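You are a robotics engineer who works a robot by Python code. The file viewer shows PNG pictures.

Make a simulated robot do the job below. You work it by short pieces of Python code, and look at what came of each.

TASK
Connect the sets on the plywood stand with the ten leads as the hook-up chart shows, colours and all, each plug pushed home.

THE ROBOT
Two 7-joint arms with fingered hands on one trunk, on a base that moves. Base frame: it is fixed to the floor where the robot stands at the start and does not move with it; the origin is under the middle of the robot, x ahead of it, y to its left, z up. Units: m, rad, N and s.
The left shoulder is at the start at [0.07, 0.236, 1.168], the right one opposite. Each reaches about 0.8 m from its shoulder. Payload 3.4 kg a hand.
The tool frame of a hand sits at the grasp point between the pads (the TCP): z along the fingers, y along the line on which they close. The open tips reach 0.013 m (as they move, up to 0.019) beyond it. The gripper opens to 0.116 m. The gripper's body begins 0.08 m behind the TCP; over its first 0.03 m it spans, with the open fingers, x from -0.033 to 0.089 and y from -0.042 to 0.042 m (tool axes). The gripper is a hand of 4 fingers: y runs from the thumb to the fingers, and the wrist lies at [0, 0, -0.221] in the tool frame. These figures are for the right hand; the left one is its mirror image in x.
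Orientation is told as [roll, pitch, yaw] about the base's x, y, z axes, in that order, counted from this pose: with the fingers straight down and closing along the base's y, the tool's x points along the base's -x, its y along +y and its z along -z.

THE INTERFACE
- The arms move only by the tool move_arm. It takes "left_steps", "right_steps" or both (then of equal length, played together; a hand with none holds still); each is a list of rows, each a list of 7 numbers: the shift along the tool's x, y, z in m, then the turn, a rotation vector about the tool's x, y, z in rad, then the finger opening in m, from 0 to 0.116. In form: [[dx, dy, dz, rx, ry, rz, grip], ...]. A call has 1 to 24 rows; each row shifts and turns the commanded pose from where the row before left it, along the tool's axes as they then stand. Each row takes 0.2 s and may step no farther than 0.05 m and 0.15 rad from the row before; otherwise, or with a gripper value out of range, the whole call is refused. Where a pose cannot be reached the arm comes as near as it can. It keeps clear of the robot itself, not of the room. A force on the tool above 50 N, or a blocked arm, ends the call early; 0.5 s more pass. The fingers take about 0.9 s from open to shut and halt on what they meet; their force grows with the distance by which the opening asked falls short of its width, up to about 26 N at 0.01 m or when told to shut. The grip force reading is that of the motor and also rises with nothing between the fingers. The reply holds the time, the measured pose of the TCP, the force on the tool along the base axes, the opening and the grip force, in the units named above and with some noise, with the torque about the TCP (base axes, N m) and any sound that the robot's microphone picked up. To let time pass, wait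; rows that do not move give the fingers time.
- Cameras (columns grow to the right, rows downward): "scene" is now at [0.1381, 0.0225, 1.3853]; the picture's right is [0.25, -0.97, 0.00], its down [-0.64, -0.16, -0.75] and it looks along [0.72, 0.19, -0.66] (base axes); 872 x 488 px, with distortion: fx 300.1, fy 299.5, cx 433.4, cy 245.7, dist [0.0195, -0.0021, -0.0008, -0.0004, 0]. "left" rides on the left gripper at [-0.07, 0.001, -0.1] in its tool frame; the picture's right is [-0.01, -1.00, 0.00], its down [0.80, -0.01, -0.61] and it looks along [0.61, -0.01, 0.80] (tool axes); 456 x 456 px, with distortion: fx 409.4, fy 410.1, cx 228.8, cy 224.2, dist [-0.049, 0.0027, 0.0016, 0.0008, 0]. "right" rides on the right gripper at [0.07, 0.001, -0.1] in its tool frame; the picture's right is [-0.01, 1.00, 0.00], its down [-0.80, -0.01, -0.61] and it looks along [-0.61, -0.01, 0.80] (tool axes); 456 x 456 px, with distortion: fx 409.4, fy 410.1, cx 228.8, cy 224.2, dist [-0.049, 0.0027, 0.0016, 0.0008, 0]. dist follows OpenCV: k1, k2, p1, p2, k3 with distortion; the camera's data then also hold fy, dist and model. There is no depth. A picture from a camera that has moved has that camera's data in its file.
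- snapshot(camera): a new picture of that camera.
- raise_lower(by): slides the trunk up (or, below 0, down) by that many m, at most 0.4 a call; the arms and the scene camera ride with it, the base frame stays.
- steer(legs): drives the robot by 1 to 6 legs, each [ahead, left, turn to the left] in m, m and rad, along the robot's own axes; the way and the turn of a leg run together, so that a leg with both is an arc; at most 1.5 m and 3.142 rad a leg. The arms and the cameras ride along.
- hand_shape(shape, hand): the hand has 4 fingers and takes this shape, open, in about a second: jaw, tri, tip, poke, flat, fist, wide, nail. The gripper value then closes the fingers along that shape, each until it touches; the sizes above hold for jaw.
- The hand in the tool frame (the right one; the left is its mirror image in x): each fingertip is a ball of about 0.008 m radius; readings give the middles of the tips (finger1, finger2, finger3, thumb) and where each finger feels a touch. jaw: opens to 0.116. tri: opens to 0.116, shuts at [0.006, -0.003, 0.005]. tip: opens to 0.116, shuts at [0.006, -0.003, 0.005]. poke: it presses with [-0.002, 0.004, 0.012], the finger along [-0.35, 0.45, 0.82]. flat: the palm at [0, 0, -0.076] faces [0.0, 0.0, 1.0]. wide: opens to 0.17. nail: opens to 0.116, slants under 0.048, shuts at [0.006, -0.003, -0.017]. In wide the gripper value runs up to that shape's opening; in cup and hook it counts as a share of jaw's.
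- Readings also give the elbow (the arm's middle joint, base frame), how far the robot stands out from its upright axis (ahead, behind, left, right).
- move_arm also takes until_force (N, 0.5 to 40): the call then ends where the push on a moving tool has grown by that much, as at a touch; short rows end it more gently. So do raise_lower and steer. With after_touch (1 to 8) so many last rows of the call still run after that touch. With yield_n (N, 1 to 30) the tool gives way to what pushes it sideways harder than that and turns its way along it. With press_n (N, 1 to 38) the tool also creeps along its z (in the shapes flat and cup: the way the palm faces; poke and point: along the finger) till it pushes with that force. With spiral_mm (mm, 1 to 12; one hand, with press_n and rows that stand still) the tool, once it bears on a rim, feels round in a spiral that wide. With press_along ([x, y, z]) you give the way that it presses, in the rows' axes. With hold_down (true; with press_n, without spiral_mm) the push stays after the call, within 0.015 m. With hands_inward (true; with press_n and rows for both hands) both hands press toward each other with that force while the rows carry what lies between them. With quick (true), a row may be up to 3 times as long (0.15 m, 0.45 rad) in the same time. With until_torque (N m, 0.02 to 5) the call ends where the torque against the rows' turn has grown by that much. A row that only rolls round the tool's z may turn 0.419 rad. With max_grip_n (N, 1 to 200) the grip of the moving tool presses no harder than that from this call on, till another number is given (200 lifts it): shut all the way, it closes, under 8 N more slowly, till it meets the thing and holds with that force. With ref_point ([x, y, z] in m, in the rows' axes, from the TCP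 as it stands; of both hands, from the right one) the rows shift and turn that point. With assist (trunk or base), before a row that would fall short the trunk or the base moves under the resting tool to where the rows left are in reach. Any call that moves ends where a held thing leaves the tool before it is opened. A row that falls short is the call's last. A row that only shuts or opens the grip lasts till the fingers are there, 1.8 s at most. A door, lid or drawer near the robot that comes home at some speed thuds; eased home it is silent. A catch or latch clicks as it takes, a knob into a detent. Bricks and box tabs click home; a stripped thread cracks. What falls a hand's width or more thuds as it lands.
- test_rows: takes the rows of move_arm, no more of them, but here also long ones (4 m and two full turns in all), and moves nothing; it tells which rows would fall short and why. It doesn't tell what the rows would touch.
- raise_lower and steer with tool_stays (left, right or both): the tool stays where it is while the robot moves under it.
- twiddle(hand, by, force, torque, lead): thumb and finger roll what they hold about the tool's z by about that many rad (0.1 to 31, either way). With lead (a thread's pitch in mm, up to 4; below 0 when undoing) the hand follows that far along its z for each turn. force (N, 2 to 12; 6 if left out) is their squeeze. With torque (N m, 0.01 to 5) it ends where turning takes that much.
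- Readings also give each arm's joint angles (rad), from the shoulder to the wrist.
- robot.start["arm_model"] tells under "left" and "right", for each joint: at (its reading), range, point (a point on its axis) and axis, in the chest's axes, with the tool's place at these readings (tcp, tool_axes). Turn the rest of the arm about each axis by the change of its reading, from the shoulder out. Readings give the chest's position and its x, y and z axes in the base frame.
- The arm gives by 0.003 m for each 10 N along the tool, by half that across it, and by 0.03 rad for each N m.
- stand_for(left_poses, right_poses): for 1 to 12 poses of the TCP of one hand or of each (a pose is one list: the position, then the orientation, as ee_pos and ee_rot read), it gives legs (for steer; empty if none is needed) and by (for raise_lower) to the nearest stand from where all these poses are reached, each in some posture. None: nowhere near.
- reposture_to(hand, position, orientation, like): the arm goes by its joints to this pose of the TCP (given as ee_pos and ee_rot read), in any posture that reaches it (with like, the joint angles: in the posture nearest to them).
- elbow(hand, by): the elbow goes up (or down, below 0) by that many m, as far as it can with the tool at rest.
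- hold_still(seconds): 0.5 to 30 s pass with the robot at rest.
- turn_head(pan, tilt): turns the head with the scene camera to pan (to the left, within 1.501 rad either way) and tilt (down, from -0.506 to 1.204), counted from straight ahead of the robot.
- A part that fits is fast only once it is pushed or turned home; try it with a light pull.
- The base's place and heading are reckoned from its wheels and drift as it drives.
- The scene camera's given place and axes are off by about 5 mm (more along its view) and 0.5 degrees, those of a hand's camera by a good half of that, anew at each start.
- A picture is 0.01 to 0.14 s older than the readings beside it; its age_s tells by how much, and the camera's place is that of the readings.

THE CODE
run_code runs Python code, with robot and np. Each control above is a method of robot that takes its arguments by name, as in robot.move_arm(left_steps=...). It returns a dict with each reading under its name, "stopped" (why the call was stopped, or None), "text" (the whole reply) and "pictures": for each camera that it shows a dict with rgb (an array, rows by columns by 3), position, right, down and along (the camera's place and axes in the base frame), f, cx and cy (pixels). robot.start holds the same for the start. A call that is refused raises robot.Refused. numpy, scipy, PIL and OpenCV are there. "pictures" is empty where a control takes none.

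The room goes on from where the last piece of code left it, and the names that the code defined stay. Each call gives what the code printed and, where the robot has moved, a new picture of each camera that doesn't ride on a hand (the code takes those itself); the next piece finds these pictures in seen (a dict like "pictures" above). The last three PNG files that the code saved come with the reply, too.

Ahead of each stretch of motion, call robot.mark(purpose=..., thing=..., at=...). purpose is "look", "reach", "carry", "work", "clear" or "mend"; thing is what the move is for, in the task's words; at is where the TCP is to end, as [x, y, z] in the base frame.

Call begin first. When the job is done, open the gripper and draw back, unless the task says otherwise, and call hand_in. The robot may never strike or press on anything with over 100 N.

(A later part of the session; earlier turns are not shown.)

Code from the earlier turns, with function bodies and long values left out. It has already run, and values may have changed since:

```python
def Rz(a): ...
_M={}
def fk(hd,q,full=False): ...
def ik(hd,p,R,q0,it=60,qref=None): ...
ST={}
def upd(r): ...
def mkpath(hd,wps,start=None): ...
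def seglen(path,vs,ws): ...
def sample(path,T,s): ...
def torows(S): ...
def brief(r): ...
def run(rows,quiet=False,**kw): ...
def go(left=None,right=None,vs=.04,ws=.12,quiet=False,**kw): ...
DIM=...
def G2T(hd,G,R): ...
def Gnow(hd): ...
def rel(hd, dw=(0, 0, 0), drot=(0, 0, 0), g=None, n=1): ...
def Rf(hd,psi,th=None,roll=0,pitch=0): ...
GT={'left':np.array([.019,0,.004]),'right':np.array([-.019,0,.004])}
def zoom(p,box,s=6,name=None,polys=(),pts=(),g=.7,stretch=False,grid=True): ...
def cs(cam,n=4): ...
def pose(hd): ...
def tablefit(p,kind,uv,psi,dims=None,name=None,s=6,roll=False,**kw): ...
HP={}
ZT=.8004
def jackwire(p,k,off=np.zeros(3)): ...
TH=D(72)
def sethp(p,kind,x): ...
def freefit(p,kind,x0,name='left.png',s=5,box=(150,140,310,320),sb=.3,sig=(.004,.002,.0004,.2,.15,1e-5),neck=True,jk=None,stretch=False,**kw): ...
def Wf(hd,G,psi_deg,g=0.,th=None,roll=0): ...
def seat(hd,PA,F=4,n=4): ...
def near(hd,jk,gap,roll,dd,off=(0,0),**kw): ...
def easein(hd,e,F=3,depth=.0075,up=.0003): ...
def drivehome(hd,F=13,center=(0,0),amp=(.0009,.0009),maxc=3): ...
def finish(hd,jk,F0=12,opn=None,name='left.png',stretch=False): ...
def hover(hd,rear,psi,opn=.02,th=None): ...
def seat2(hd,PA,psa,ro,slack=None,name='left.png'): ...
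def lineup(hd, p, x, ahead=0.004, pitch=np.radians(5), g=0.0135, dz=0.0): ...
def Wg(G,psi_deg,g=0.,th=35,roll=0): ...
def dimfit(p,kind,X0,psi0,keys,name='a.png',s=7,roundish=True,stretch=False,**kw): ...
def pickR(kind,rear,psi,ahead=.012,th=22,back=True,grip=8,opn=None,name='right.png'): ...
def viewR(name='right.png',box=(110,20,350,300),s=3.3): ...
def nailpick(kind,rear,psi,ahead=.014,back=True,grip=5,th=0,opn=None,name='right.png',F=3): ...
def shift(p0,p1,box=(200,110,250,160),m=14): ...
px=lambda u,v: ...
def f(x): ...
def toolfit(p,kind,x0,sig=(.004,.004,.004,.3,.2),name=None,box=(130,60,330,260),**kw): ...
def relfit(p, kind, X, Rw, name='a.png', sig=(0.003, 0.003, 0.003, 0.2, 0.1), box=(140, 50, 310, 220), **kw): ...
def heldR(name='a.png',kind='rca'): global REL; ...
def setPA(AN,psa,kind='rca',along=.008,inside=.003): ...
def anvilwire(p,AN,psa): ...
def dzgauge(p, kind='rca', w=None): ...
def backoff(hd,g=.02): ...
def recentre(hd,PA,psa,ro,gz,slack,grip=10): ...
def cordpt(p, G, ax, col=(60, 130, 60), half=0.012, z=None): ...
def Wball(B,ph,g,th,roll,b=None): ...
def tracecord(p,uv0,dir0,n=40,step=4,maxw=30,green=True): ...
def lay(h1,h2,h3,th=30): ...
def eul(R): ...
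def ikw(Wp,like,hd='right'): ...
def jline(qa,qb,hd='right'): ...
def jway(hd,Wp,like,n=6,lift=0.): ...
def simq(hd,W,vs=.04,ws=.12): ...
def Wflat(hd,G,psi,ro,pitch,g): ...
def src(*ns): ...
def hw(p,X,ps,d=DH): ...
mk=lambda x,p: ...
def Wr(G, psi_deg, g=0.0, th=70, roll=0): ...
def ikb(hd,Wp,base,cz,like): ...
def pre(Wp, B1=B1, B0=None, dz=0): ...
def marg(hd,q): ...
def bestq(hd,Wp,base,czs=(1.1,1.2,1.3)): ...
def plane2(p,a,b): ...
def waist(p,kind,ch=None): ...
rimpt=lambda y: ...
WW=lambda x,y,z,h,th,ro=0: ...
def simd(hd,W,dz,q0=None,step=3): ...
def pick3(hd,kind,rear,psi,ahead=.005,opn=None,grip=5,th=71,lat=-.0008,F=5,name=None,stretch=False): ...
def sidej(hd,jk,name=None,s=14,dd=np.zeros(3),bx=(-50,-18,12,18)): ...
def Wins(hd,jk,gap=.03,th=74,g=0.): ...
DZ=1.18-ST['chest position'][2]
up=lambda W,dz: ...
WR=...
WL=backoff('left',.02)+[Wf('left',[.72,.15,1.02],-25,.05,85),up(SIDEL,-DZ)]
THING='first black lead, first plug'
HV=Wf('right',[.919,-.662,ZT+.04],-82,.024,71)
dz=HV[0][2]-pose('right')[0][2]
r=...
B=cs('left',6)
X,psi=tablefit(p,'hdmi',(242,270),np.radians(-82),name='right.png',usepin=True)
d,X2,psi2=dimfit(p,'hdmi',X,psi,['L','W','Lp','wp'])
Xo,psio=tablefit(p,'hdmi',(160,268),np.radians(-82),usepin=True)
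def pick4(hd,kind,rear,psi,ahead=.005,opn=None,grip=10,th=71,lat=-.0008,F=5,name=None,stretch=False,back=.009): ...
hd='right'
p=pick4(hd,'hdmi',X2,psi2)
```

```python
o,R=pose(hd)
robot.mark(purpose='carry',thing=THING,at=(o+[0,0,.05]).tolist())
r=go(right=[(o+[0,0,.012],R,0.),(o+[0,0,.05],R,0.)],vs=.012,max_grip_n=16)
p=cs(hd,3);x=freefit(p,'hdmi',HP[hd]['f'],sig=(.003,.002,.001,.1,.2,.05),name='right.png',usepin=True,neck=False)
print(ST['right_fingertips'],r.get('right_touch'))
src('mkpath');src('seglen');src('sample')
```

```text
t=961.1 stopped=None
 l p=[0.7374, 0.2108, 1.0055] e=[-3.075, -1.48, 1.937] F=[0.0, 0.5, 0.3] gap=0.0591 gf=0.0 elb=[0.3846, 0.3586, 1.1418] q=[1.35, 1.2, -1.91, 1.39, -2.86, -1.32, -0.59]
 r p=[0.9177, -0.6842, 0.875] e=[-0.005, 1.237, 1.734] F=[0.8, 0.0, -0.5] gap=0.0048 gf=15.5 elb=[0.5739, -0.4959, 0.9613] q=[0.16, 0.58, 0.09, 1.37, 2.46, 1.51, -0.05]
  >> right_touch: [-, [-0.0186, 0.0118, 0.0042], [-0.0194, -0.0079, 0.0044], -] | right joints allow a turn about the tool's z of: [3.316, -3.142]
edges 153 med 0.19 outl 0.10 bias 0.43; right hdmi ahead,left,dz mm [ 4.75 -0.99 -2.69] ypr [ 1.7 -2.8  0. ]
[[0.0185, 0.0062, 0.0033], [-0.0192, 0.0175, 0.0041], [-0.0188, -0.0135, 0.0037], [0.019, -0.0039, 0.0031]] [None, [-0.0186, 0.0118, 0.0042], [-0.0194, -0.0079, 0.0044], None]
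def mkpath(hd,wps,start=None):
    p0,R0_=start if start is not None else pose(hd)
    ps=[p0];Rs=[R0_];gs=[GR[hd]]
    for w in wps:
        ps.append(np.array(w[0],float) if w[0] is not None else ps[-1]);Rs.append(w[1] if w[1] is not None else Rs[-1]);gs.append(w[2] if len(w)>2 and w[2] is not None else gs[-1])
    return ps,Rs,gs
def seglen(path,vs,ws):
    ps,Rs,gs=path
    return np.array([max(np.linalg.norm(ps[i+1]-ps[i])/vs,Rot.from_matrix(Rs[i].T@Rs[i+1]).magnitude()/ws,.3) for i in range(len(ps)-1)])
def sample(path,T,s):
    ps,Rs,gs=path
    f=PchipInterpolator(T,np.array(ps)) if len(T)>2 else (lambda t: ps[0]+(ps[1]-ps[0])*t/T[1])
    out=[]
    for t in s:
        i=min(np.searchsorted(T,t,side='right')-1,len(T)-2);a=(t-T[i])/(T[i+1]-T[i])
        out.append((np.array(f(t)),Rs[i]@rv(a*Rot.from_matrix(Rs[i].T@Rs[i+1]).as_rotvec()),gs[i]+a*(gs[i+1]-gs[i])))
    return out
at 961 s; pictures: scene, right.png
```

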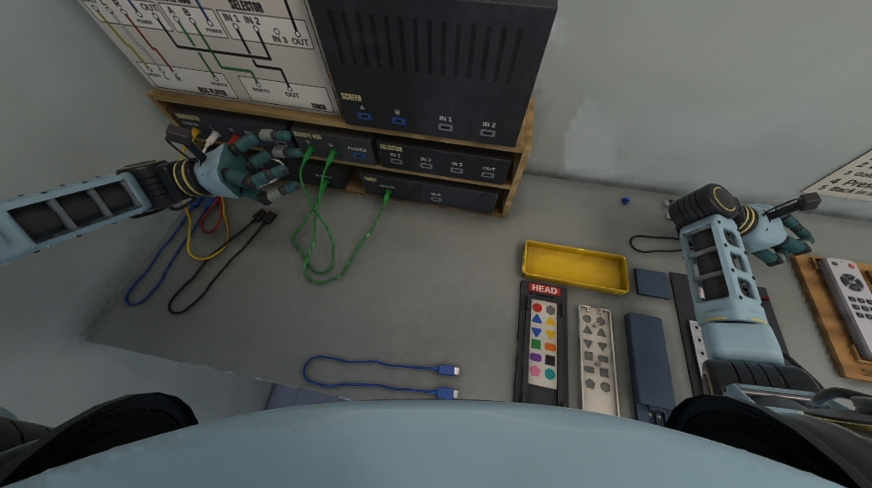

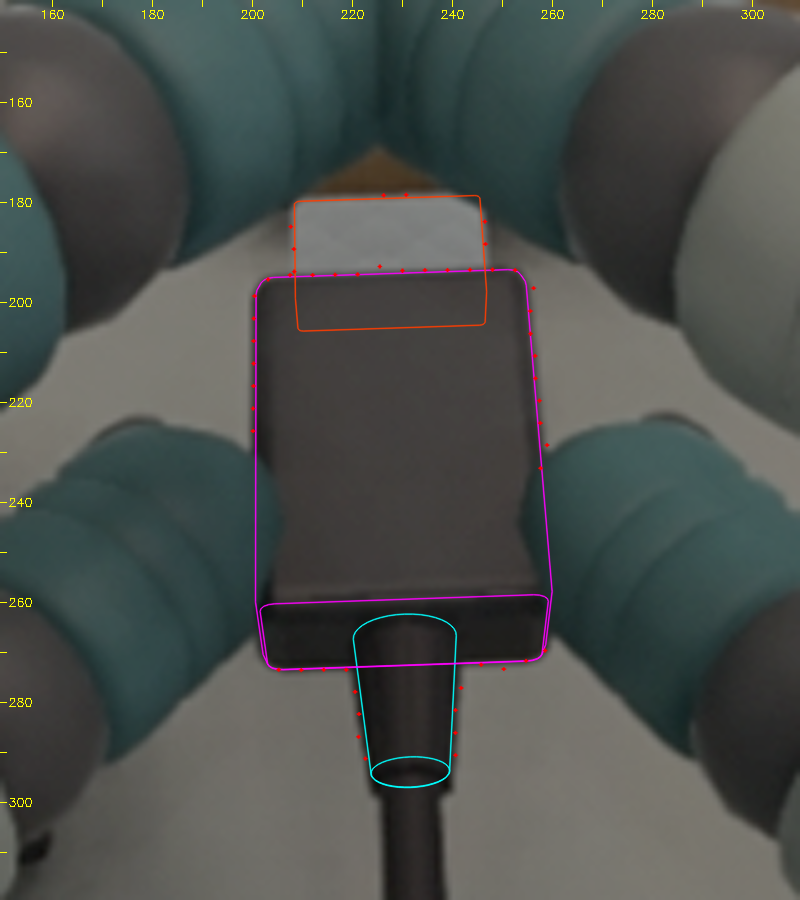

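```python
sethp(p,'hdmi',x)
def plans(hd,W,vs=.045,ws=.135,ramp=(4,4),start=None):
    path=mkpath(hd,W,start);L=seglen(path,vs,ws);T=np.r_[0,np.cumsum(L)];n=int(np.ceil(T[-1]+(ramp[0]+ramp[1])/2))
    while True:
        i=np.arange(n)+.5;w=np.minimum(1,np.minimum(i/max(ramp[0],.1),(n-i)/max(ramp[1],.1)));u=np.r_[0,np.cumsum(w)]/w.sum()
        S_=sample(path,T,u*T[-1]);rows=torows(S_)
        if all(np.linalg.norm(x[:3])<.049 and np.linalg.norm(x[3:6])<.148 for x in rows): return rows,S_
        n+=1
def chain(hd,legs,dz=0,**kw):
    st=pose(hd);SS=[];out=[]
    for W,rp in legs:
        rows,S_=plans(hd,W,ramp=rp,start=st,**kw);out.append(rows);SS+=S_[1:] if SS else S_;st=W[-1][:2]
    idx=np.linspace(0,len(SS)-1,min(25,len(SS))).round().astype(int)
    r=robot.test_rows(**{hd+'_steps':torows([SS[i] for i in idx])});print([len(o) for o in out],r['text'].split('\n')[0]);return out,SS
def qlist(hd,SS,step=4):
    q=np.array(ST[hd+'_joint angles']);c=np.array(ST['chest position']);A=np.array(ST['chest axes']).T
    for i,(p_,R_,g) in enumerate(SS):
        q,e=ik(hd,A.T@(p_-c),A.T@R_,q)
        if i%step==0 or i==len(SS)-1: print(i,np.round(p_+R_@GT[hd],2),np.round(q,2),'%.4f'%e,'elb',np.round(c+A@fk(hd,q,True)[2][3],2),'wr',np.round(p_-R_[:,2]*.221,2))
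L1=[WW(.925,-.675,1.0,-62,77),WW(.94,-.66,1.2,-30,86),WW(.95,-.655,1.385,0,92)]
L2=[WW(.89,-.42,1.395,35,92),WW(.80,-.2,1.395,58,92),WW(.785,.01,1.385,62,92)]
L3=[WW(.785,.01,1.33,62,92),WW(.765,-.025,1.26,60,90),WW(.785,-.01,1.14,48,86),WW(.77,-.03,1.0,28,78),WW(.78,-.022,.875,8,72)]
legs,SS=chain(hd,[(L1,(2,4)),(L2,(7,7)),(L3,(3,3))]);qlist(hd,SS)
```

```text
[15, 23, 15] right hand would fall short: row 12, 13, 14, 15, 16, 17, 18, 19, 20, 21, 22, 23, 24 (row 12: the arm would meet the robot's body; short by 0.029 m and 0.052 rad; another posture of the arm reaches the last pose; with assist the robot looks for a place from which the rows are in reach)
0 [ 0.92 -0.68  0.85] [ 0.17  0.58  0.07  1.34  2.46  1.51 -0.04] 0.0001 elb [ 0.58 -0.49  0.96] wr [ 0.88 -0.48  0.94]
4 [ 0.92 -0.68  0.99] [-0.06  0.75  0.26  1.83  2.64  1.47 -0.34] 0.0001 elb [ 0.54 -0.54  0.99] wr [ 0.83 -0.48  1.06]
8 [ 0.94 -0.66  1.16] [ 1.27 -0.27  1.25  2.12  2.86  0.96 -2.61] 0.0063 elb [ 0.71 -0.25  1.11] wr [ 0.76 -0.53  1.2 ]
12 [ 0.95 -0.66  1.33] [ 1.94  0.02  1.27  1.81  2.71  1.51 -2.96] 0.0001 elb [ 0.72 -0.33  1.29] wr [ 0.72 -0.62  1.35]
16 [ 0.95 -0.65  1.39] [ 2.06  0.13  1.22  1.61  2.68  1.61 -2.92] 0.0000 elb [ 0.71 -0.36  1.32] wr [ 0.72 -0.65  1.4 ]
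20 [ 0.93 -0.58  1.39] [ 2.08  0.01  1.22  1.74  2.66  1.8  -2.92] 0.0000 elb [ 0.7  -0.33  1.32] wr [ 0.71 -0.62  1.4 ]
24 [ 0.89 -0.42  1.39] [ 2.29 -0.32  1.39  1.93  2.44  2.01 -3.  ] 0.0103 elb [ 0.65 -0.25  1.36] wr [ 0.71 -0.55  1.41]
28 [ 0.82 -0.26  1.4 ] [ 2.97 -0.4   2.07  1.83  1.87  1.78 -3.  ] 0.0795 elb [ 0.5  -0.27  1.44] wr [ 0.68 -0.44  1.41]
32 [ 0.79 -0.1   1.39] [ 2.97 -0.4   2.53  1.62  1.92  1.56 -3.  ] 0.1223 elb [ 0.51 -0.26  1.43] wr [ 0.68 -0.3   1.4 ]
36 [ 0.79 -0.    1.39] [ 2.97 -0.4   2.57  1.53  1.9   1.56 -3.  ] 0.1582 elb [ 0.51 -0.26  1.43] wr [ 0.68 -0.2   1.4 ]
40 [0.78 0.01 1.35] [ 2.97 -0.4   2.57  1.56  1.87  1.58 -3.  ] 0.1779 elb [ 0.51 -0.26  1.43] wr [ 0.68 -0.19  1.37]
44 [ 0.78 -0.02  1.2 ] [ 2.97 -0.4   2.57  1.84  1.71  1.54 -3.  ] 0.2453 elb [ 0.51 -0.26  1.43] wr [ 0.64 -0.2   1.23]
48 [ 0.77 -0.03  1.03] [ 2.97 -0.4   2.57  2.2   1.58  1.28 -3.  ] 0.3296 elb [ 0.51 -0.26  1.43] wr [ 0.59 -0.14  1.09]
52 [ 0.78 -0.02  0.88] [ 2.97 -0.4   2.57  2.49  1.6   1.03 -3.  ] 0.4008 elb [ 0.51 -0.26  1.43] wr [ 0.57 -0.06  0.97]
53 [ 0.78 -0.02  0.88] [ 2.97 -0.4   2.57  2.5   1.61  1.01 -3.  ] 0.4051 elb [ 0.51 -0.26  1.43] wr [ 0.57 -0.05  0.96]
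at 961 s; pictures: scene
```

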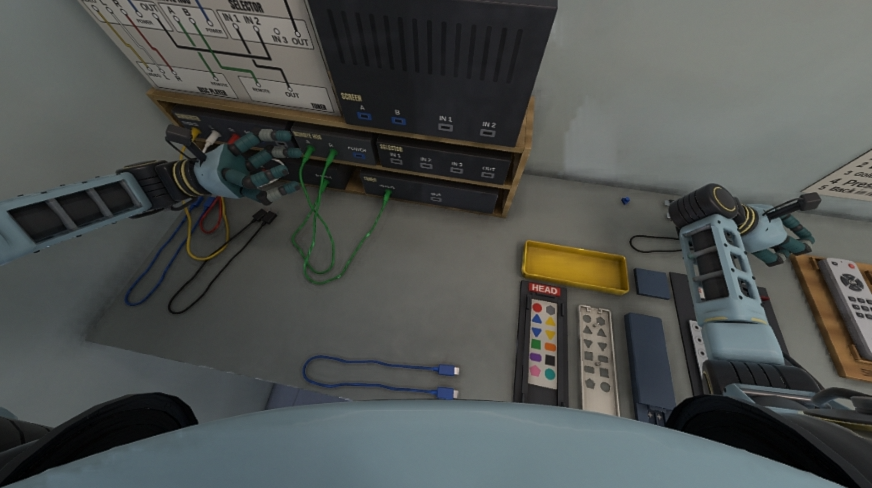

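```python
L1=[WW(.925,-.64,.90,-55,72),WW(.93,-.54,.95,0,74),WW(.92,-.45,1.02,52,80),WW(.915,-.42,1.2,68,88),WW(.91,-.41,1.385,68,92)]
L2=[WW(.82,-.23,1.395,70,92),WW(.785,.01,1.385,68,92)]
L3=[WW(.785,.01,1.33,68,92),WW(.77,-.025,1.26,66,90),WW(.785,-.01,1.14,55,86),WW(.77,-.03,1.0,32,78),WW(.78,-.022,.875,8,72)]
legs,SS=chain(hd,[(L1,(2,4)),(L2,(7,7)),(L3,(3,3))]);qlist(hd,SS,3)
```

```text
[31, 17, 16] every row is in reach
0 [ 0.92 -0.68  0.85] [ 0.17  0.58  0.07  1.34  2.46  1.51 -0.04] 0.0001 elb [ 0.58 -0.49  0.96] wr [ 0.88 -0.48  0.94]
3 [ 0.92 -0.66  0.88] [-0.03  0.64  0.13  1.64  2.56  1.42 -0.16] 0.0000 elb [ 0.54 -0.52  0.96] wr [ 0.84 -0.47  0.97]
6 [ 0.93 -0.62  0.91] [-0.33  0.73  0.27  1.93  2.73  1.18 -0.26] 0.0000 elb [ 0.49 -0.55  0.98] wr [ 0.78 -0.47  1.  ]
9 [ 0.93 -0.58  0.93] [-1.01  1.18  0.56  2.08  2.86  0.94  0.17] 0.0006 elb [ 0.48 -0.63  1.11] wr [ 0.74 -0.5   1.01]
12 [ 0.93 -0.55  0.95] [-1.15  1.05  0.77  2.1   2.86  0.46  0.01] 0.0001 elb [ 0.44 -0.63  1.11] wr [ 0.72 -0.53  1.03]
15 [ 0.93 -0.51  0.97] [-1.15  1.02  0.84  2.    2.86 -0.02 -0.07] 0.0060 elb [ 0.44 -0.63  1.11] wr [ 0.72 -0.57  1.04]
18 [ 0.92 -0.47  0.99] [-1.05  1.06  0.87  1.86  2.67 -0.5   0.09] 0.0000 elb [ 0.45 -0.63  1.11] wr [ 0.75 -0.6   1.06]
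21 [ 0.92 -0.44  1.05] [-0.93  1.19  0.89  1.7   2.76 -0.86  0.06] 0.0000 elb [ 0.49 -0.63  1.12] wr [ 0.79 -0.62  1.1 ]
24 [ 0.92 -0.42  1.18] [-0.87  1.35  1.1   1.6   2.82 -1.08  0.28] 0.0000 elb [ 0.53 -0.63  1.15] wr [ 0.83 -0.63  1.21]
27 [ 0.91 -0.41  1.3 ] [-0.78  1.5   1.27  1.49  2.79 -1.13  0.54] 0.0000 elb [ 0.56 -0.62  1.18] wr [ 0.83 -0.62  1.32]
30 [ 0.91 -0.41  1.38] [-0.71  1.64  1.35  1.36  2.77 -1.17  0.69] 0.0000 elb [ 0.58 -0.61  1.21] wr [ 0.83 -0.62  1.39]
33 [ 0.9  -0.4   1.39] [-0.69  1.63  1.36  1.41  2.75 -1.14  0.72] 0.0002 elb [ 0.58 -0.62  1.21] wr [ 0.82 -0.61  1.4 ]
36 [ 0.87 -0.34  1.39] [-0.66  1.57  1.38  1.68  2.67 -0.97  0.88] 0.0000 elb [ 0.57 -0.62  1.2 ] wr [ 0.78 -0.55  1.4 ]
39 [ 0.82 -0.23  1.39] [-0.65  1.64  1.39  1.99  2.51 -0.67  1.16] 0.0000 elb [ 0.58 -0.61  1.22] wr [ 0.74 -0.44  1.41]
42 [ 0.79 -0.11  1.39] [-0.54  1.95  1.24  2.12  2.03 -0.31  1.76] 0.0000 elb [ 0.61 -0.58  1.29] wr [ 0.71 -0.32  1.4 ]
45 [ 0.79 -0.02  1.39] [-0.52  2.26  1.18  2.07  1.13 -0.21  2.77] 0.0002 elb [ 0.63 -0.52  1.35] wr [ 0.7  -0.23  1.4 ]
48 [0.78 0.01 1.38] [-0.65  2.35  1.3   2.03  0.98 -0.28  2.89] 0.0001 elb [ 0.65 -0.5   1.35] wr [ 0.7 -0.2  1.4]
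51 [0.78 0.01 1.32] [-0.95  2.27  1.47  2.17  0.66 -0.4   3.  ] 0.0001 elb [ 0.68 -0.5   1.29] wr [ 0.7  -0.2   1.33]
54 [ 0.78 -0.02  1.21] [-1.15  2.13  1.46  2.42  0.48 -0.6   3.  ] 0.0219 elb [ 0.68 -0.53  1.25] wr [ 0.67 -0.22  1.23]
57 [ 0.78 -0.02  1.08] [-1.15  2.22  1.29  2.46  0.47 -0.87  3.  ] 0.0848 elb [ 0.69 -0.51  1.25] wr [ 0.63 -0.18  1.13]
60 [ 0.77 -0.03  0.96] [-1.15  2.3   1.15  2.44  0.58 -1.07  3.  ] 0.1677 elb [ 0.7  -0.49  1.25] wr [ 0.58 -0.12  1.04]
63 [ 0.78 -0.02  0.88] [-1.15  2.57  1.1   2.13  0.86 -1.12  3.  ] 0.2359 elb [ 0.72 -0.42  1.27] wr [ 0.57 -0.06  0.97]
64 [ 0.78 -0.02  0.88] [-1.15  2.57  1.09  2.12  0.87 -1.12  3.  ] 0.2405 elb [ 0.72 -0.42  1.27] wr [ 0.57 -0.05  0.96]
at 961 s; pictures: scene
```

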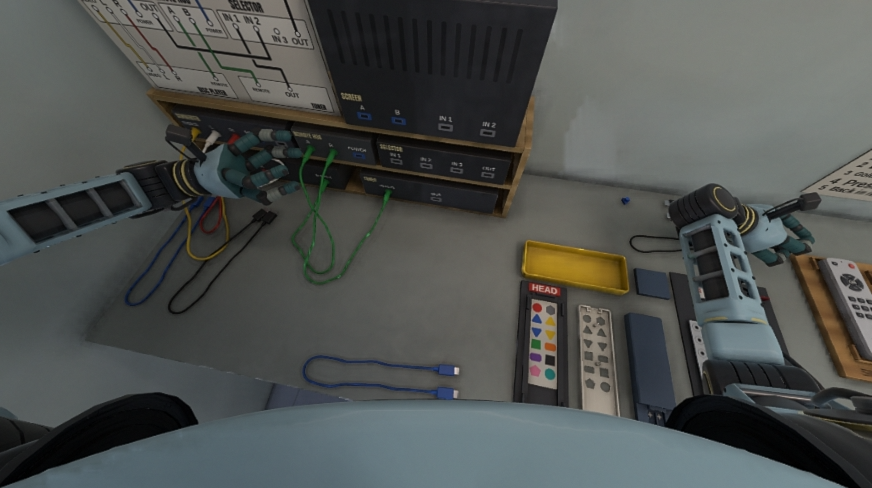

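```python
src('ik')
def chain2(hd,legs,dz=0,**kw):
    # legs given in world poses after the trunk has risen by dz with the hand riding along
    return chain(hd,[([up(w,-dz) for w in W],rp) for W,rp in legs],**kw)
def qlist(hd,SS,step=4,dz=0,bias=0.):
    q=np.array(ST[hd+'_joint angles']);c=np.array(ST['chest position']);A=np.array(ST['chest axes']).T;rg=_M[hd][5];mid=rg.mean(1)
    for i,(p_,R_,g) in enumerate(SS):
        q,e=ik(hd,A.T@(p_-c),A.T@R_,q+bias*(mid-q)*((2*(q-mid)/(rg[:,1]-rg[:,0]))**2))
        if i%step==0 or i==len(SS)-1: print(i,np.round(p_+R_@GT[hd]+[0,0,dz],2),np.round(q,2),'%.4f'%e,'elb',np.round(c+A@fk(hd,q,True)[2][3]+[0,0,dz],2),'wr',np.round(p_-R_[:,2]*.221+[0,0,dz],2))
L1=[WW(.925,-.62,1.11,-55,82),WW(.93,-.52,1.12,0,92),WW(.92,-.44,1.16,52,92),WW(.915,-.42,1.27,66,92),WW(.91,-.41,1.385,68,92)]
L2=[WW(.82,-.23,1.395,70,92),WW(.785,.01,1.385,68,92)]
L3=[WW(.785,.01,1.33,68,92),WW(.765,-.03,1.26,64,90),WW(.765,-.03,1.17,40,82),WW(.78,-.022,1.115,8,72)]
legs,SS=chain2(hd,[(L1,(2,4)),(L2,(7,7)),(L3,(3,3))],.24);qlist(hd,SS,3,.24);print();qlist(hd,SS,3,.24,.3)
```

```text
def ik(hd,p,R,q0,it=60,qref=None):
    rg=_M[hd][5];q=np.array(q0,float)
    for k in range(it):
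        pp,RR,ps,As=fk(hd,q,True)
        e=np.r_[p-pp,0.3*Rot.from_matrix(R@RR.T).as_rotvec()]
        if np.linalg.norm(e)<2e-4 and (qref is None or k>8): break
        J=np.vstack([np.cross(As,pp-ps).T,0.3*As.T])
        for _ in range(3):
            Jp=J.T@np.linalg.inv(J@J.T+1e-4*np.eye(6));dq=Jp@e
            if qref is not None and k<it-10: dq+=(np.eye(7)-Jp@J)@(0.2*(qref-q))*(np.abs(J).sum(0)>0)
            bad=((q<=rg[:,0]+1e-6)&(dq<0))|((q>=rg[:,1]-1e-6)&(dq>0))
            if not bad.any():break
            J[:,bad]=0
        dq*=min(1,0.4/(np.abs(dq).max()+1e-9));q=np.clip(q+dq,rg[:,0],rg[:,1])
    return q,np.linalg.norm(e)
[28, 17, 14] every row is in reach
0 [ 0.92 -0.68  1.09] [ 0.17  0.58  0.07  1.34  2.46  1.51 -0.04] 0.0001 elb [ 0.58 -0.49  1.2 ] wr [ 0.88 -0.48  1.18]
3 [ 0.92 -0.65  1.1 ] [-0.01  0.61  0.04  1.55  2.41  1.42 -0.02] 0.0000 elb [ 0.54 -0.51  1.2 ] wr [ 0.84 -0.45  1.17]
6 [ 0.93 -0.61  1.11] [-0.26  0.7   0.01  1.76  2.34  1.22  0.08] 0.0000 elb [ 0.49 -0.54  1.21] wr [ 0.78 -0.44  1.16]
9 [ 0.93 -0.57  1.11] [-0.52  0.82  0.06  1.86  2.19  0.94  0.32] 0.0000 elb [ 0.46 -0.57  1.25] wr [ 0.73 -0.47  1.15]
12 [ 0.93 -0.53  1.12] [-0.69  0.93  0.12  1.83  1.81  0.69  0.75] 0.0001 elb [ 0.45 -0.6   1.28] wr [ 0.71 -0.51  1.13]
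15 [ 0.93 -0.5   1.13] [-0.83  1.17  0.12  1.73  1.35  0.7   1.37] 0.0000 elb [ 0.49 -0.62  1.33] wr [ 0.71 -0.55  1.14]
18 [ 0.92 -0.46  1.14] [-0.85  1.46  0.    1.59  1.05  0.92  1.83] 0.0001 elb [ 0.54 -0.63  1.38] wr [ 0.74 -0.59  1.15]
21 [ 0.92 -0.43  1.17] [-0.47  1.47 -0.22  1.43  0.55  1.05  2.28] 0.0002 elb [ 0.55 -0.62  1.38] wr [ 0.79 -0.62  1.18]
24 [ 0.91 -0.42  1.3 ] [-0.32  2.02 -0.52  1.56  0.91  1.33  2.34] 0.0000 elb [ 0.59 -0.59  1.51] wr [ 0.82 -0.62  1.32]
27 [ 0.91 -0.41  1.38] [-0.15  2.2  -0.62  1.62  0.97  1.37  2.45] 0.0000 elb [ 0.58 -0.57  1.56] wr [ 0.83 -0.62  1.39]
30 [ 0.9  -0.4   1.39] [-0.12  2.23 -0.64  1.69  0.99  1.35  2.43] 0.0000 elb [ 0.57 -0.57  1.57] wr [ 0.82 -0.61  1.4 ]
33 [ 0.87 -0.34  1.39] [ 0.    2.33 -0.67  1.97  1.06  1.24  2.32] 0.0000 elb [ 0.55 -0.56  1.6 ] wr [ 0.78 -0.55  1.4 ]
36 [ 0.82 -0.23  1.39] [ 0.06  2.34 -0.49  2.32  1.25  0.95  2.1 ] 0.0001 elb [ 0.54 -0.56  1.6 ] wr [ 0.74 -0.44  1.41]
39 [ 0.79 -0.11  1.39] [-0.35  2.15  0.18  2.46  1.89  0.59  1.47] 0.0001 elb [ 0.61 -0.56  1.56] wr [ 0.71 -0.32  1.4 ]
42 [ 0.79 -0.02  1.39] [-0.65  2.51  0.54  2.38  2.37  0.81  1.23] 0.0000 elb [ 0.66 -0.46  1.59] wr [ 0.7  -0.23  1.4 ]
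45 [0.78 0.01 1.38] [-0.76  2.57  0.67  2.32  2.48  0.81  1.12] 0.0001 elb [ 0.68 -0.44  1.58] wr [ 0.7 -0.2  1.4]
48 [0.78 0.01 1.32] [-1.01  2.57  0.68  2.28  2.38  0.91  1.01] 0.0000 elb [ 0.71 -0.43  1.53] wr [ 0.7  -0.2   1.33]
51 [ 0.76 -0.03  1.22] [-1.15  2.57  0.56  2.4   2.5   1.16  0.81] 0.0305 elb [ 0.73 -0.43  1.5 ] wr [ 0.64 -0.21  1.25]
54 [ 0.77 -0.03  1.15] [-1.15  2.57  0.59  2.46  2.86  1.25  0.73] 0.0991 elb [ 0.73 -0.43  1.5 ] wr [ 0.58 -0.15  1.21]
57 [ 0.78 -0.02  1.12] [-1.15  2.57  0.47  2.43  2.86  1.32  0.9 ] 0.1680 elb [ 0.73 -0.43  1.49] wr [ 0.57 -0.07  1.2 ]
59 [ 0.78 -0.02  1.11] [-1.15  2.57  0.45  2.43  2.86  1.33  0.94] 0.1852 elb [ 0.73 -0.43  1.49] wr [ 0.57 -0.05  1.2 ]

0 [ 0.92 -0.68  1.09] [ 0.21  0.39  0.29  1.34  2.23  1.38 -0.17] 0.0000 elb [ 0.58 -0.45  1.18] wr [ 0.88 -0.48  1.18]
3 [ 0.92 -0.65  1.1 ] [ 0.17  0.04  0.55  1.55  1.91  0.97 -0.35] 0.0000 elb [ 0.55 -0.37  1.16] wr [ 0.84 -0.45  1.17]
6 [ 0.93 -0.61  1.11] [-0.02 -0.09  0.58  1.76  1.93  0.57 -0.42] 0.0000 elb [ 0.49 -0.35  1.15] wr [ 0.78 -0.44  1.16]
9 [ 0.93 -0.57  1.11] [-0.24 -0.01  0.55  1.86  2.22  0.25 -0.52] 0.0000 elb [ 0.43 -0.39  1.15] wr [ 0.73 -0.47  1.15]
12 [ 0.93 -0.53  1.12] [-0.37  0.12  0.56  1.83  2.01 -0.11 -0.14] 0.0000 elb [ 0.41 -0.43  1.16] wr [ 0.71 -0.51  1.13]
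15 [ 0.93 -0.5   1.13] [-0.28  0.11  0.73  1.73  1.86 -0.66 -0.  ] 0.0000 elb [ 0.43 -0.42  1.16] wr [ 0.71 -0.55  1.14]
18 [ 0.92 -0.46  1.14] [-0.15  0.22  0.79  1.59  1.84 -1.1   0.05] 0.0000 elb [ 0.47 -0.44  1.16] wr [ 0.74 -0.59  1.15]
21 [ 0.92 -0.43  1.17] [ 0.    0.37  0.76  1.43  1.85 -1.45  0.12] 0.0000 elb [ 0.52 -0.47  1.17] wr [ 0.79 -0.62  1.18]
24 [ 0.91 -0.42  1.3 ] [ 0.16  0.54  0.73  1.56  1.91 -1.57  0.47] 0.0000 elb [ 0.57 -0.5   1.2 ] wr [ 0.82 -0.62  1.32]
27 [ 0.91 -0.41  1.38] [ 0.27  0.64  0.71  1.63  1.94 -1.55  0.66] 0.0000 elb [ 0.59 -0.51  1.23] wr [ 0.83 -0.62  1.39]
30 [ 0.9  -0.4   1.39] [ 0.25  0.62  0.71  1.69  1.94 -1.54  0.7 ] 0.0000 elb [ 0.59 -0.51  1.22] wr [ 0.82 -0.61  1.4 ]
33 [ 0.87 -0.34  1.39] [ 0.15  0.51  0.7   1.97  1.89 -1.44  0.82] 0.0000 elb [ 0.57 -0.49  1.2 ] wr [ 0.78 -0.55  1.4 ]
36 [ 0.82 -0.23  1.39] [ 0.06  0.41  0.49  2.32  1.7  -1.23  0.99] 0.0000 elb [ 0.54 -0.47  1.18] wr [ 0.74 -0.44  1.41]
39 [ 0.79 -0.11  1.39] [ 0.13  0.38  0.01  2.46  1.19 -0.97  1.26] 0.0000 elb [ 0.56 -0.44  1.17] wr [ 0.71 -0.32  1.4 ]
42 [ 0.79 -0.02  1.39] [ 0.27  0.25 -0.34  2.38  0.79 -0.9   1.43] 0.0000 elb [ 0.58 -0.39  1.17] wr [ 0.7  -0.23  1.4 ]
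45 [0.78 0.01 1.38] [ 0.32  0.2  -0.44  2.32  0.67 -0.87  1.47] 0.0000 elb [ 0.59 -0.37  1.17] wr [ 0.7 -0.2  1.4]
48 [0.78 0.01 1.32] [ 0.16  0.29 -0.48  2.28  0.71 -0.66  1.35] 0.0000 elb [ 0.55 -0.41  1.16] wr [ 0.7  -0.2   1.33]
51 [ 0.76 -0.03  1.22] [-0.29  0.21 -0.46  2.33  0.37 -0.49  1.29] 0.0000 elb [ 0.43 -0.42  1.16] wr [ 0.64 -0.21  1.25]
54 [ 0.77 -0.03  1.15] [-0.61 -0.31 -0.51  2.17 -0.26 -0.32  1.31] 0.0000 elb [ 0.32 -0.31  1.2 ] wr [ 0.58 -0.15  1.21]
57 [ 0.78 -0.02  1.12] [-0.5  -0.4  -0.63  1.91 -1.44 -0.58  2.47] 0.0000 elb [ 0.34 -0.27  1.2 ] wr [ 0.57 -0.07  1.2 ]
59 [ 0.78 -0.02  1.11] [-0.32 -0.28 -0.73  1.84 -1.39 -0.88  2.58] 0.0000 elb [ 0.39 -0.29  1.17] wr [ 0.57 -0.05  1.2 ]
at 961 s; pictures: scene
```

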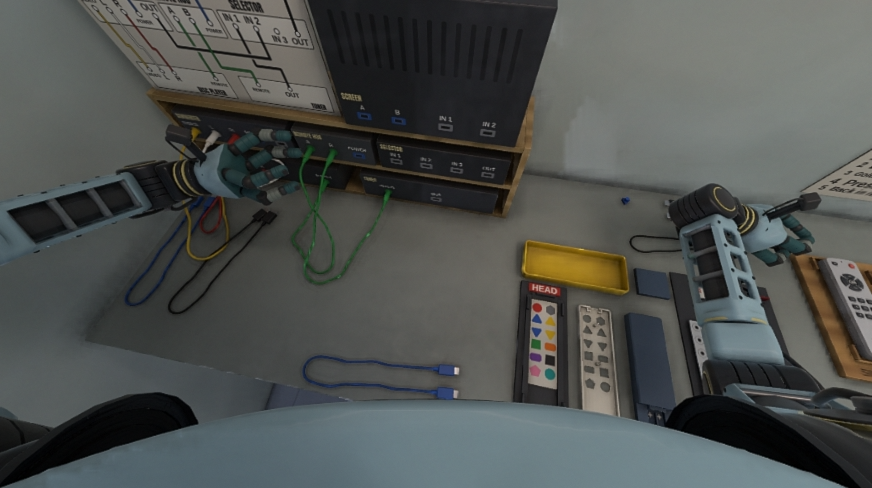

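```python
L1=[WW(.94,-.65,1.11,-55,82),WW(.96,-.61,1.14,-5,92),WW(.965,-.60,1.23,22,92),WW(.965,-.60,1.385,35,92)]
L2=[WW(.90,-.42,1.395,55,92),WW(.815,-.22,1.395,66,92),WW(.785,.01,1.385,68,92)]
legs,SS=chain2(hd,[(L1,(2,5)),(L2,(7,7)),(L3,(3,3))],.24)
robot.mark(purpose='carry',thing=THING,at=L1[-1][0].tolist())
r=upd(robot.raise_lower(by=.24));brief(r)
p=cs(hd,2);x=freefit(p,'hdmi',HP[hd]['f'],sig=(.003,.002,.001,.1,.2,.05),name='right.png',usepin=True,neck=False)
print(ST['chest position'])
```

```text
[21, 22, 14] right hand would fall short: row 23 (row 23: the arm would meet the robot's body; short by 0.038 m and 0.367 rad; another posture of the arm reaches the last pose; with assist the robot looks for a place from which the rows are in reach)
t=964.6 stopped=None
 l p=[0.7397, 0.2088, 1.2455] e=[-3.073, -1.48, 1.936] F=[0.8, 0.0, 0.8] gap=0.0591 gf=0.0 elb=[0.3885, 0.3608, 1.3814] q=[1.35, 1.2, -1.91, 1.39, -2.86, -1.32, -0.6]
 r p=[0.9178, -0.6856, 1.113] e=[-0.006, 1.24, 1.736] F=[0.4, 0.7, -0.3] gap=0.0048 gf=15.6 elb=[0.575, -0.4947, 1.2026] q=[0.16, 0.6, 0.07, 1.37, 2.48, 1.52, -0.04]
  >> right_touch: [-, [-0.0196, 0.0119, 0.0036], [-0.0186, -0.0089, 0.0038], -]
edges 148 med 0.20 outl 0.02 bias 0.50; right hdmi ahead,left,dz mm [ 4.73 -0.98 -2.6 ] ypr [ 1.6 -3.7 -0.6]
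[0.3431, -0.1542, 1.4195]
at 965 s; pictures: scene, right.png
```

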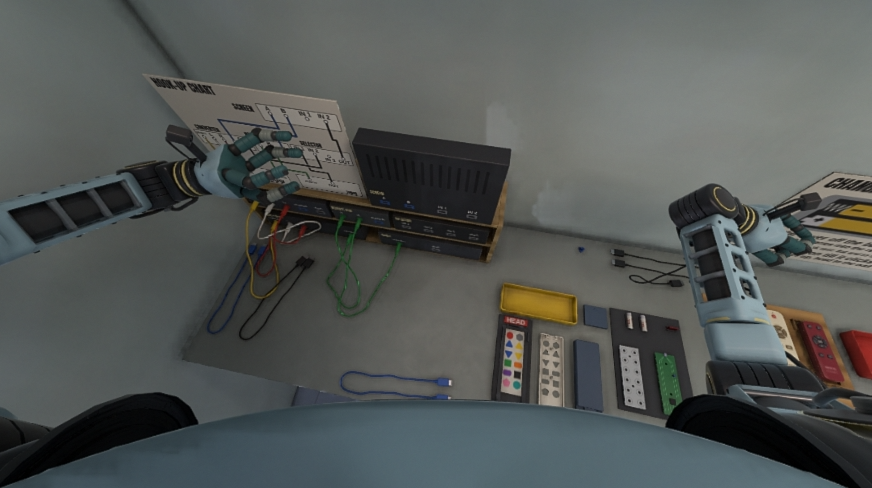

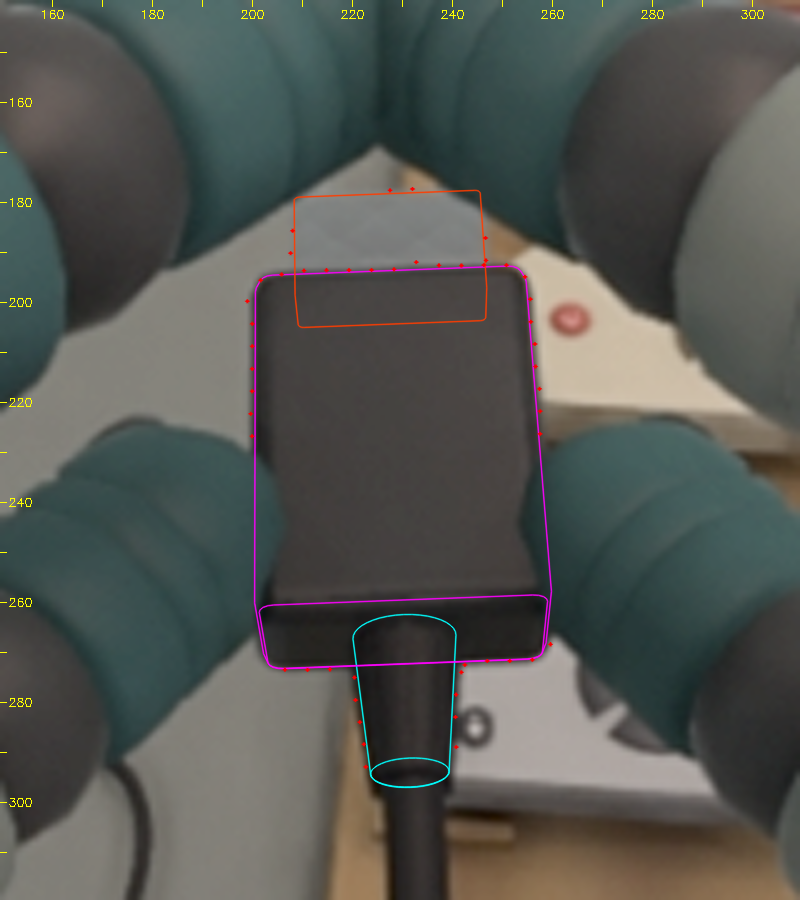

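```python
legs,SS=chain(hd,[(L1,(2,5)),(L2,(7,7))])
r=run({hd:legs[0]});S=cs('scene',1);zoom(S,(480,150,872,400),2.5,'a.png')
p=cs(hd,1);x=freefit(p,'hdmi',x,sig=(.003,.002,.001,.1,.2,.05),name='right.png',usepin=True,neck=False)
B=cs('left',1);zoom(B,(0,0,456,456),2,'left.png')
```

```text
[21, 22] every row is in reach
t=972.3 stopped=None
 l p=[0.7387, 0.2087, 1.2464] e=[-3.078, -1.479, 1.937] F=[0.1, 0.8, -0.6] gap=0.0591 gf=0.1 elb=[0.3874, 0.3608, 1.381] q=[1.35, 1.2, -1.91, 1.39, -2.86, -1.32, -0.6]
 r p=[0.9581, -0.6045, 1.4044] e=[-2.976, 1.534, 0.775] F=[-0.2, -0.4, -0.1] gap=0.0048 gf=15.6 elb=[0.525, -0.5975, 1.2879] q=[-0.24, 0.98, 0.94, 1.4, 2.19, -1.06, 0.48]
  >> right_touch: [-, [-0.019, 0.0119, 0.0042], [-0.0194, -0.0083, 0.004], -] | right joints allow a turn about the tool's z of: [2.793, -3.491]
edges 147 med 0.13 outl 0.08 bias 0.46; right hdmi ahead,left,dz mm [ 4.75 -1.13 -1.67] ypr [  0.6 -13.5  -0.5]
at 973 s; pictures: scene, a.png, right.png, left.png
```

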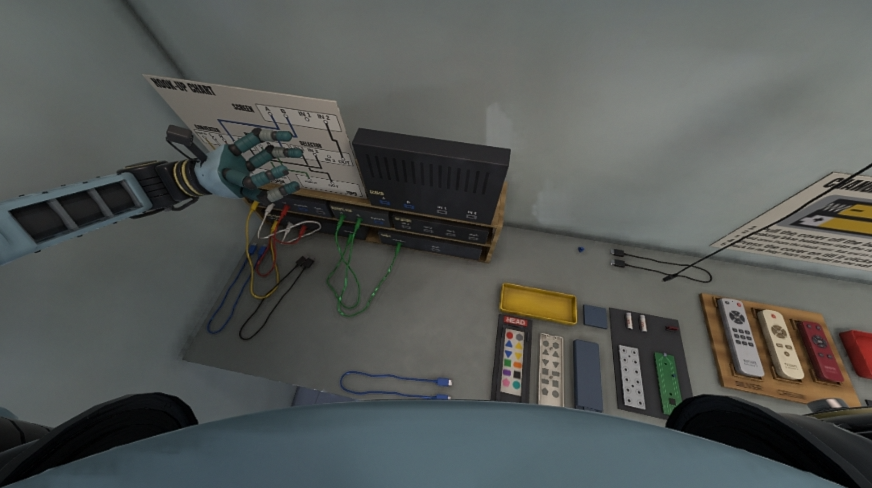

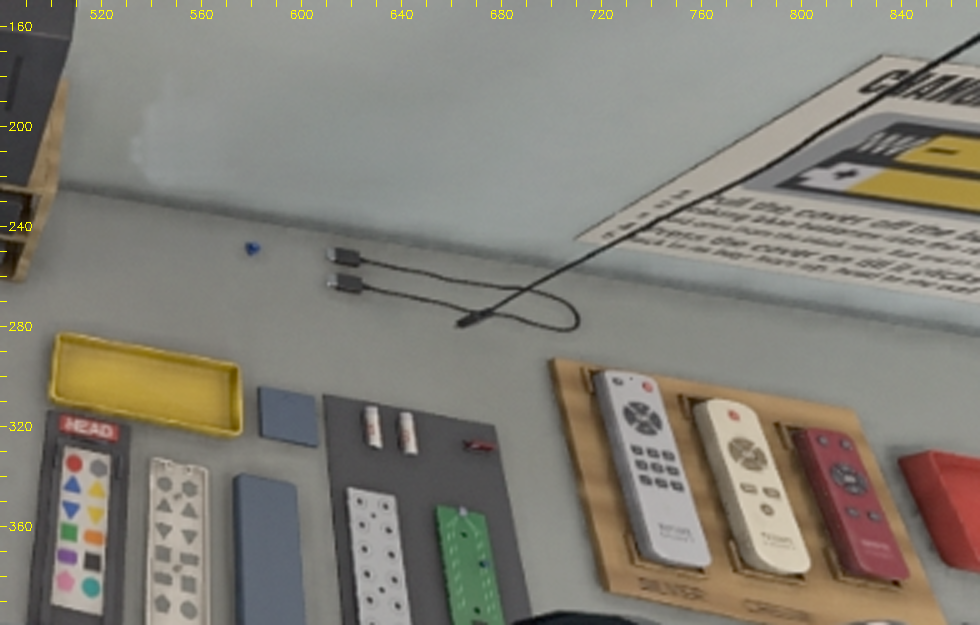

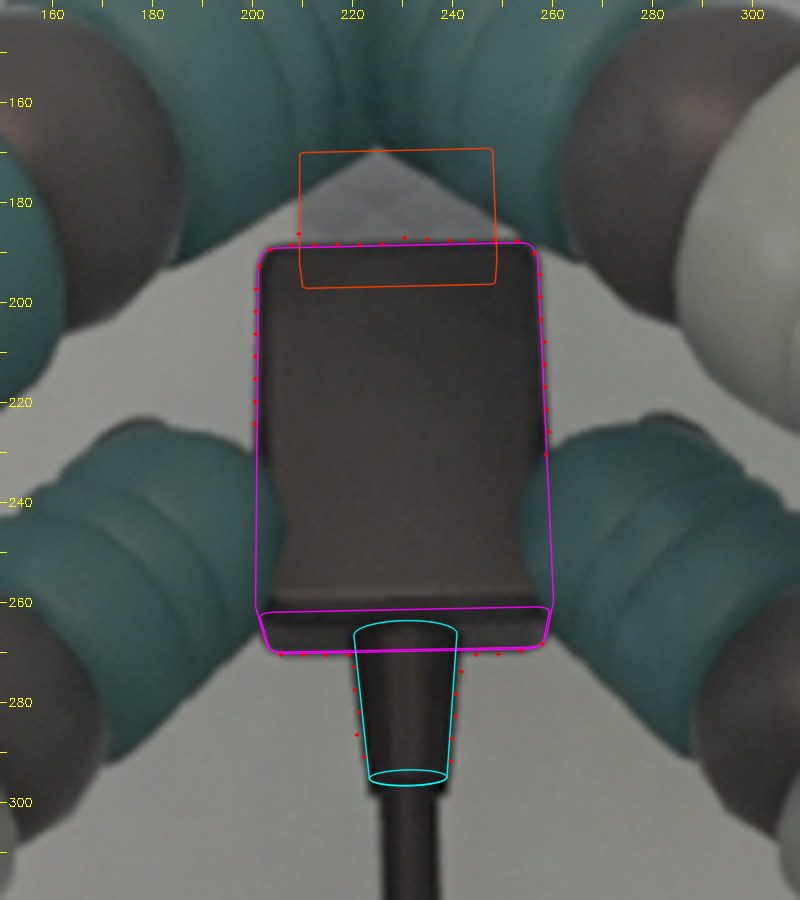

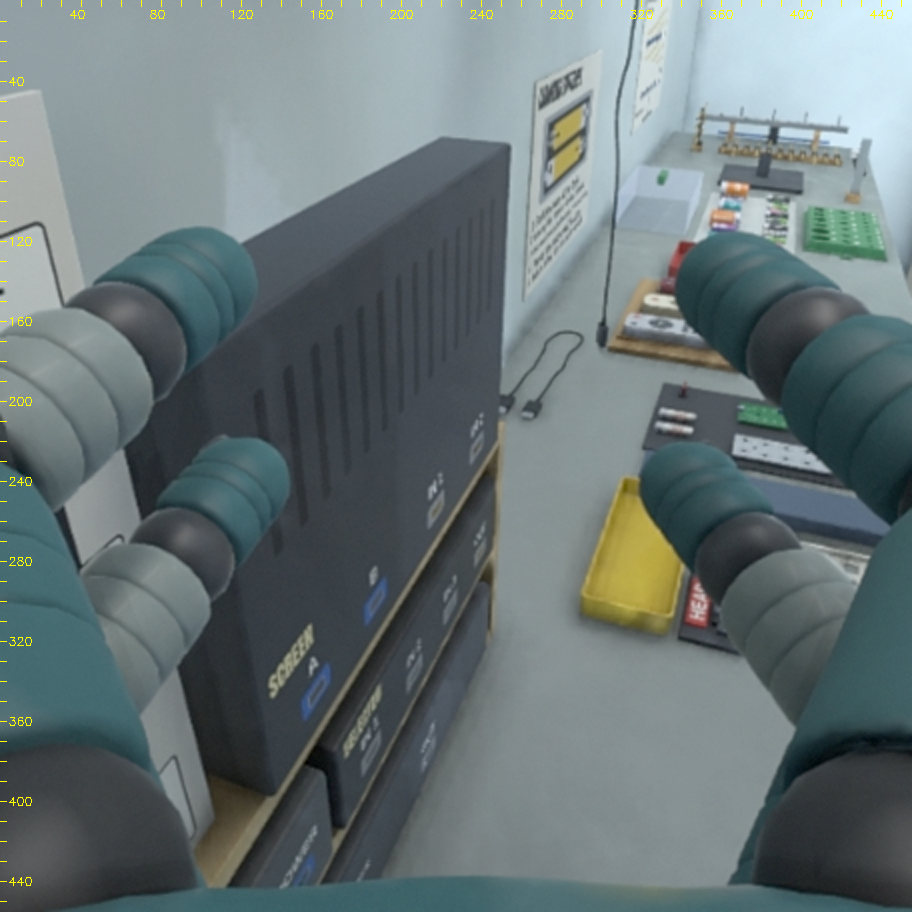

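```python
L3=[WW(.785,.01,1.33,68,92),WW(.77,-.03,1.26,66,90),WW(.77,-.04,1.20,58,86)]
robot.mark(purpose='carry',thing=THING,at=up(L3[-1],-.24)[0].tolist())
r=run({hd:legs[1]},max_grip_n=24)
if not r['stopped']:
    rows,_=plans(hd,L3,ramp=(2,2));r=run({hd:rows})
if not r['stopped']:
    r=upd(robot.raise_lower(by=-.24));brief(r)
p=cs(hd,2);x=freefit(p,'hdmi',x,sig=(.003,.002,.001,.1,.4,.05),name='right.png',usepin=True,neck=False)
B=cs('left',3);zoom(B,(0,0,456,456),2,'left.png')
```

```text
t=978.7 stopped=None
 l p=[0.7382, 0.211, 1.2456] e=[-3.078, -1.477, 1.937] F=[-0.2, 0.5, -0.1] gap=0.0591 gf=0.0 elb=[0.3868, 0.3592, 1.3838] q=[1.35, 1.2, -1.91, 1.4, -2.86, -1.32, -0.6]
 r p=[0.7828, 0.0064, 1.406] e=[-3.006, 1.537, 1.321] F=[0.5, -0.1, -0.9] gap=0.0050 gf=23.7 elb=[0.6932, -0.4681, 1.5474] q=[-0.88, 2.43, 0.82, 2.35, 2.55, 0.72, 0.93]
  >> right_touch: [-, [-0.0187, 0.0121, 0.0039], [-0.0192, -0.0083, 0.0039], -] | right joints allow a turn about the tool's z of: [2.269, -4.014]
t=980.9 stopped=None
 l p=[0.7381, 0.2107, 1.2458] e=[-3.08, -1.479, 1.94] F=[-0.4, 0.5, -0.9] gap=0.0591 gf=0.1 elb=[0.3888, 0.3577, 1.3867] q=[1.35, 1.2, -1.91, 1.4, -2.86, -1.32, -0.6]
 r p=[0.7703, -0.0399, 1.2579] e=[0.073, 1.545, -1.971] F=[-0.3, -0.4, 0.1] gap=0.0050 gf=24.3 elb=[0.7288, -0.4326, 1.493] q=[-1.16, 2.56, 0.52, 2.34, 2.28, 1.12, 0.92]
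  >> right_touch: [-, [-0.0189, 0.0118, 0.0044], [-0.0191, -0.0081, 0.0042], -] | right hand out of reach, approached as far as the arm can: row 6 (row 6: joint 1, 2 at its end (1 is at the shoulder); short by 0.026 m and 0.07 rad) | right joints allow a turn about the tool's z of: [2.094, -3.84]
t=984.5 stopped=None
 l p=[0.7385, 0.2108, 1.0063] e=[-3.075, -1.478, 1.934] F=[-0.3, -0.2, -0.2] gap=0.0591 gf=0.1 elb=[0.3887, 0.3609, 1.1433] q=[1.35, 1.21, -1.9, 1.4, -2.86, -1.32, -0.59]
 r p=[0.77, -0.0403, 1.0199] e=[0.084, 1.546, -1.957] F=[0.2, 0.4, -0.2] gap=0.0050 gf=24.0 elb=[0.7296, -0.4325, 1.2536] q=[-1.16, 2.56, 0.52, 2.34, 2.28, 1.11, 0.92]
  >> right_touch: [-, [-0.0193, 0.012, 0.0039], [-0.0191, -0.0079, 0.0041], -]
edges 132 med 0.19 outl 0.05 bias 0.60; right hdmi ahead,left,dz mm [ 5.19 -1.02 -0.46] ypr [  0.9 -20.1   0.4]
at 985 s; pictures: scene, right.png, left.png
```

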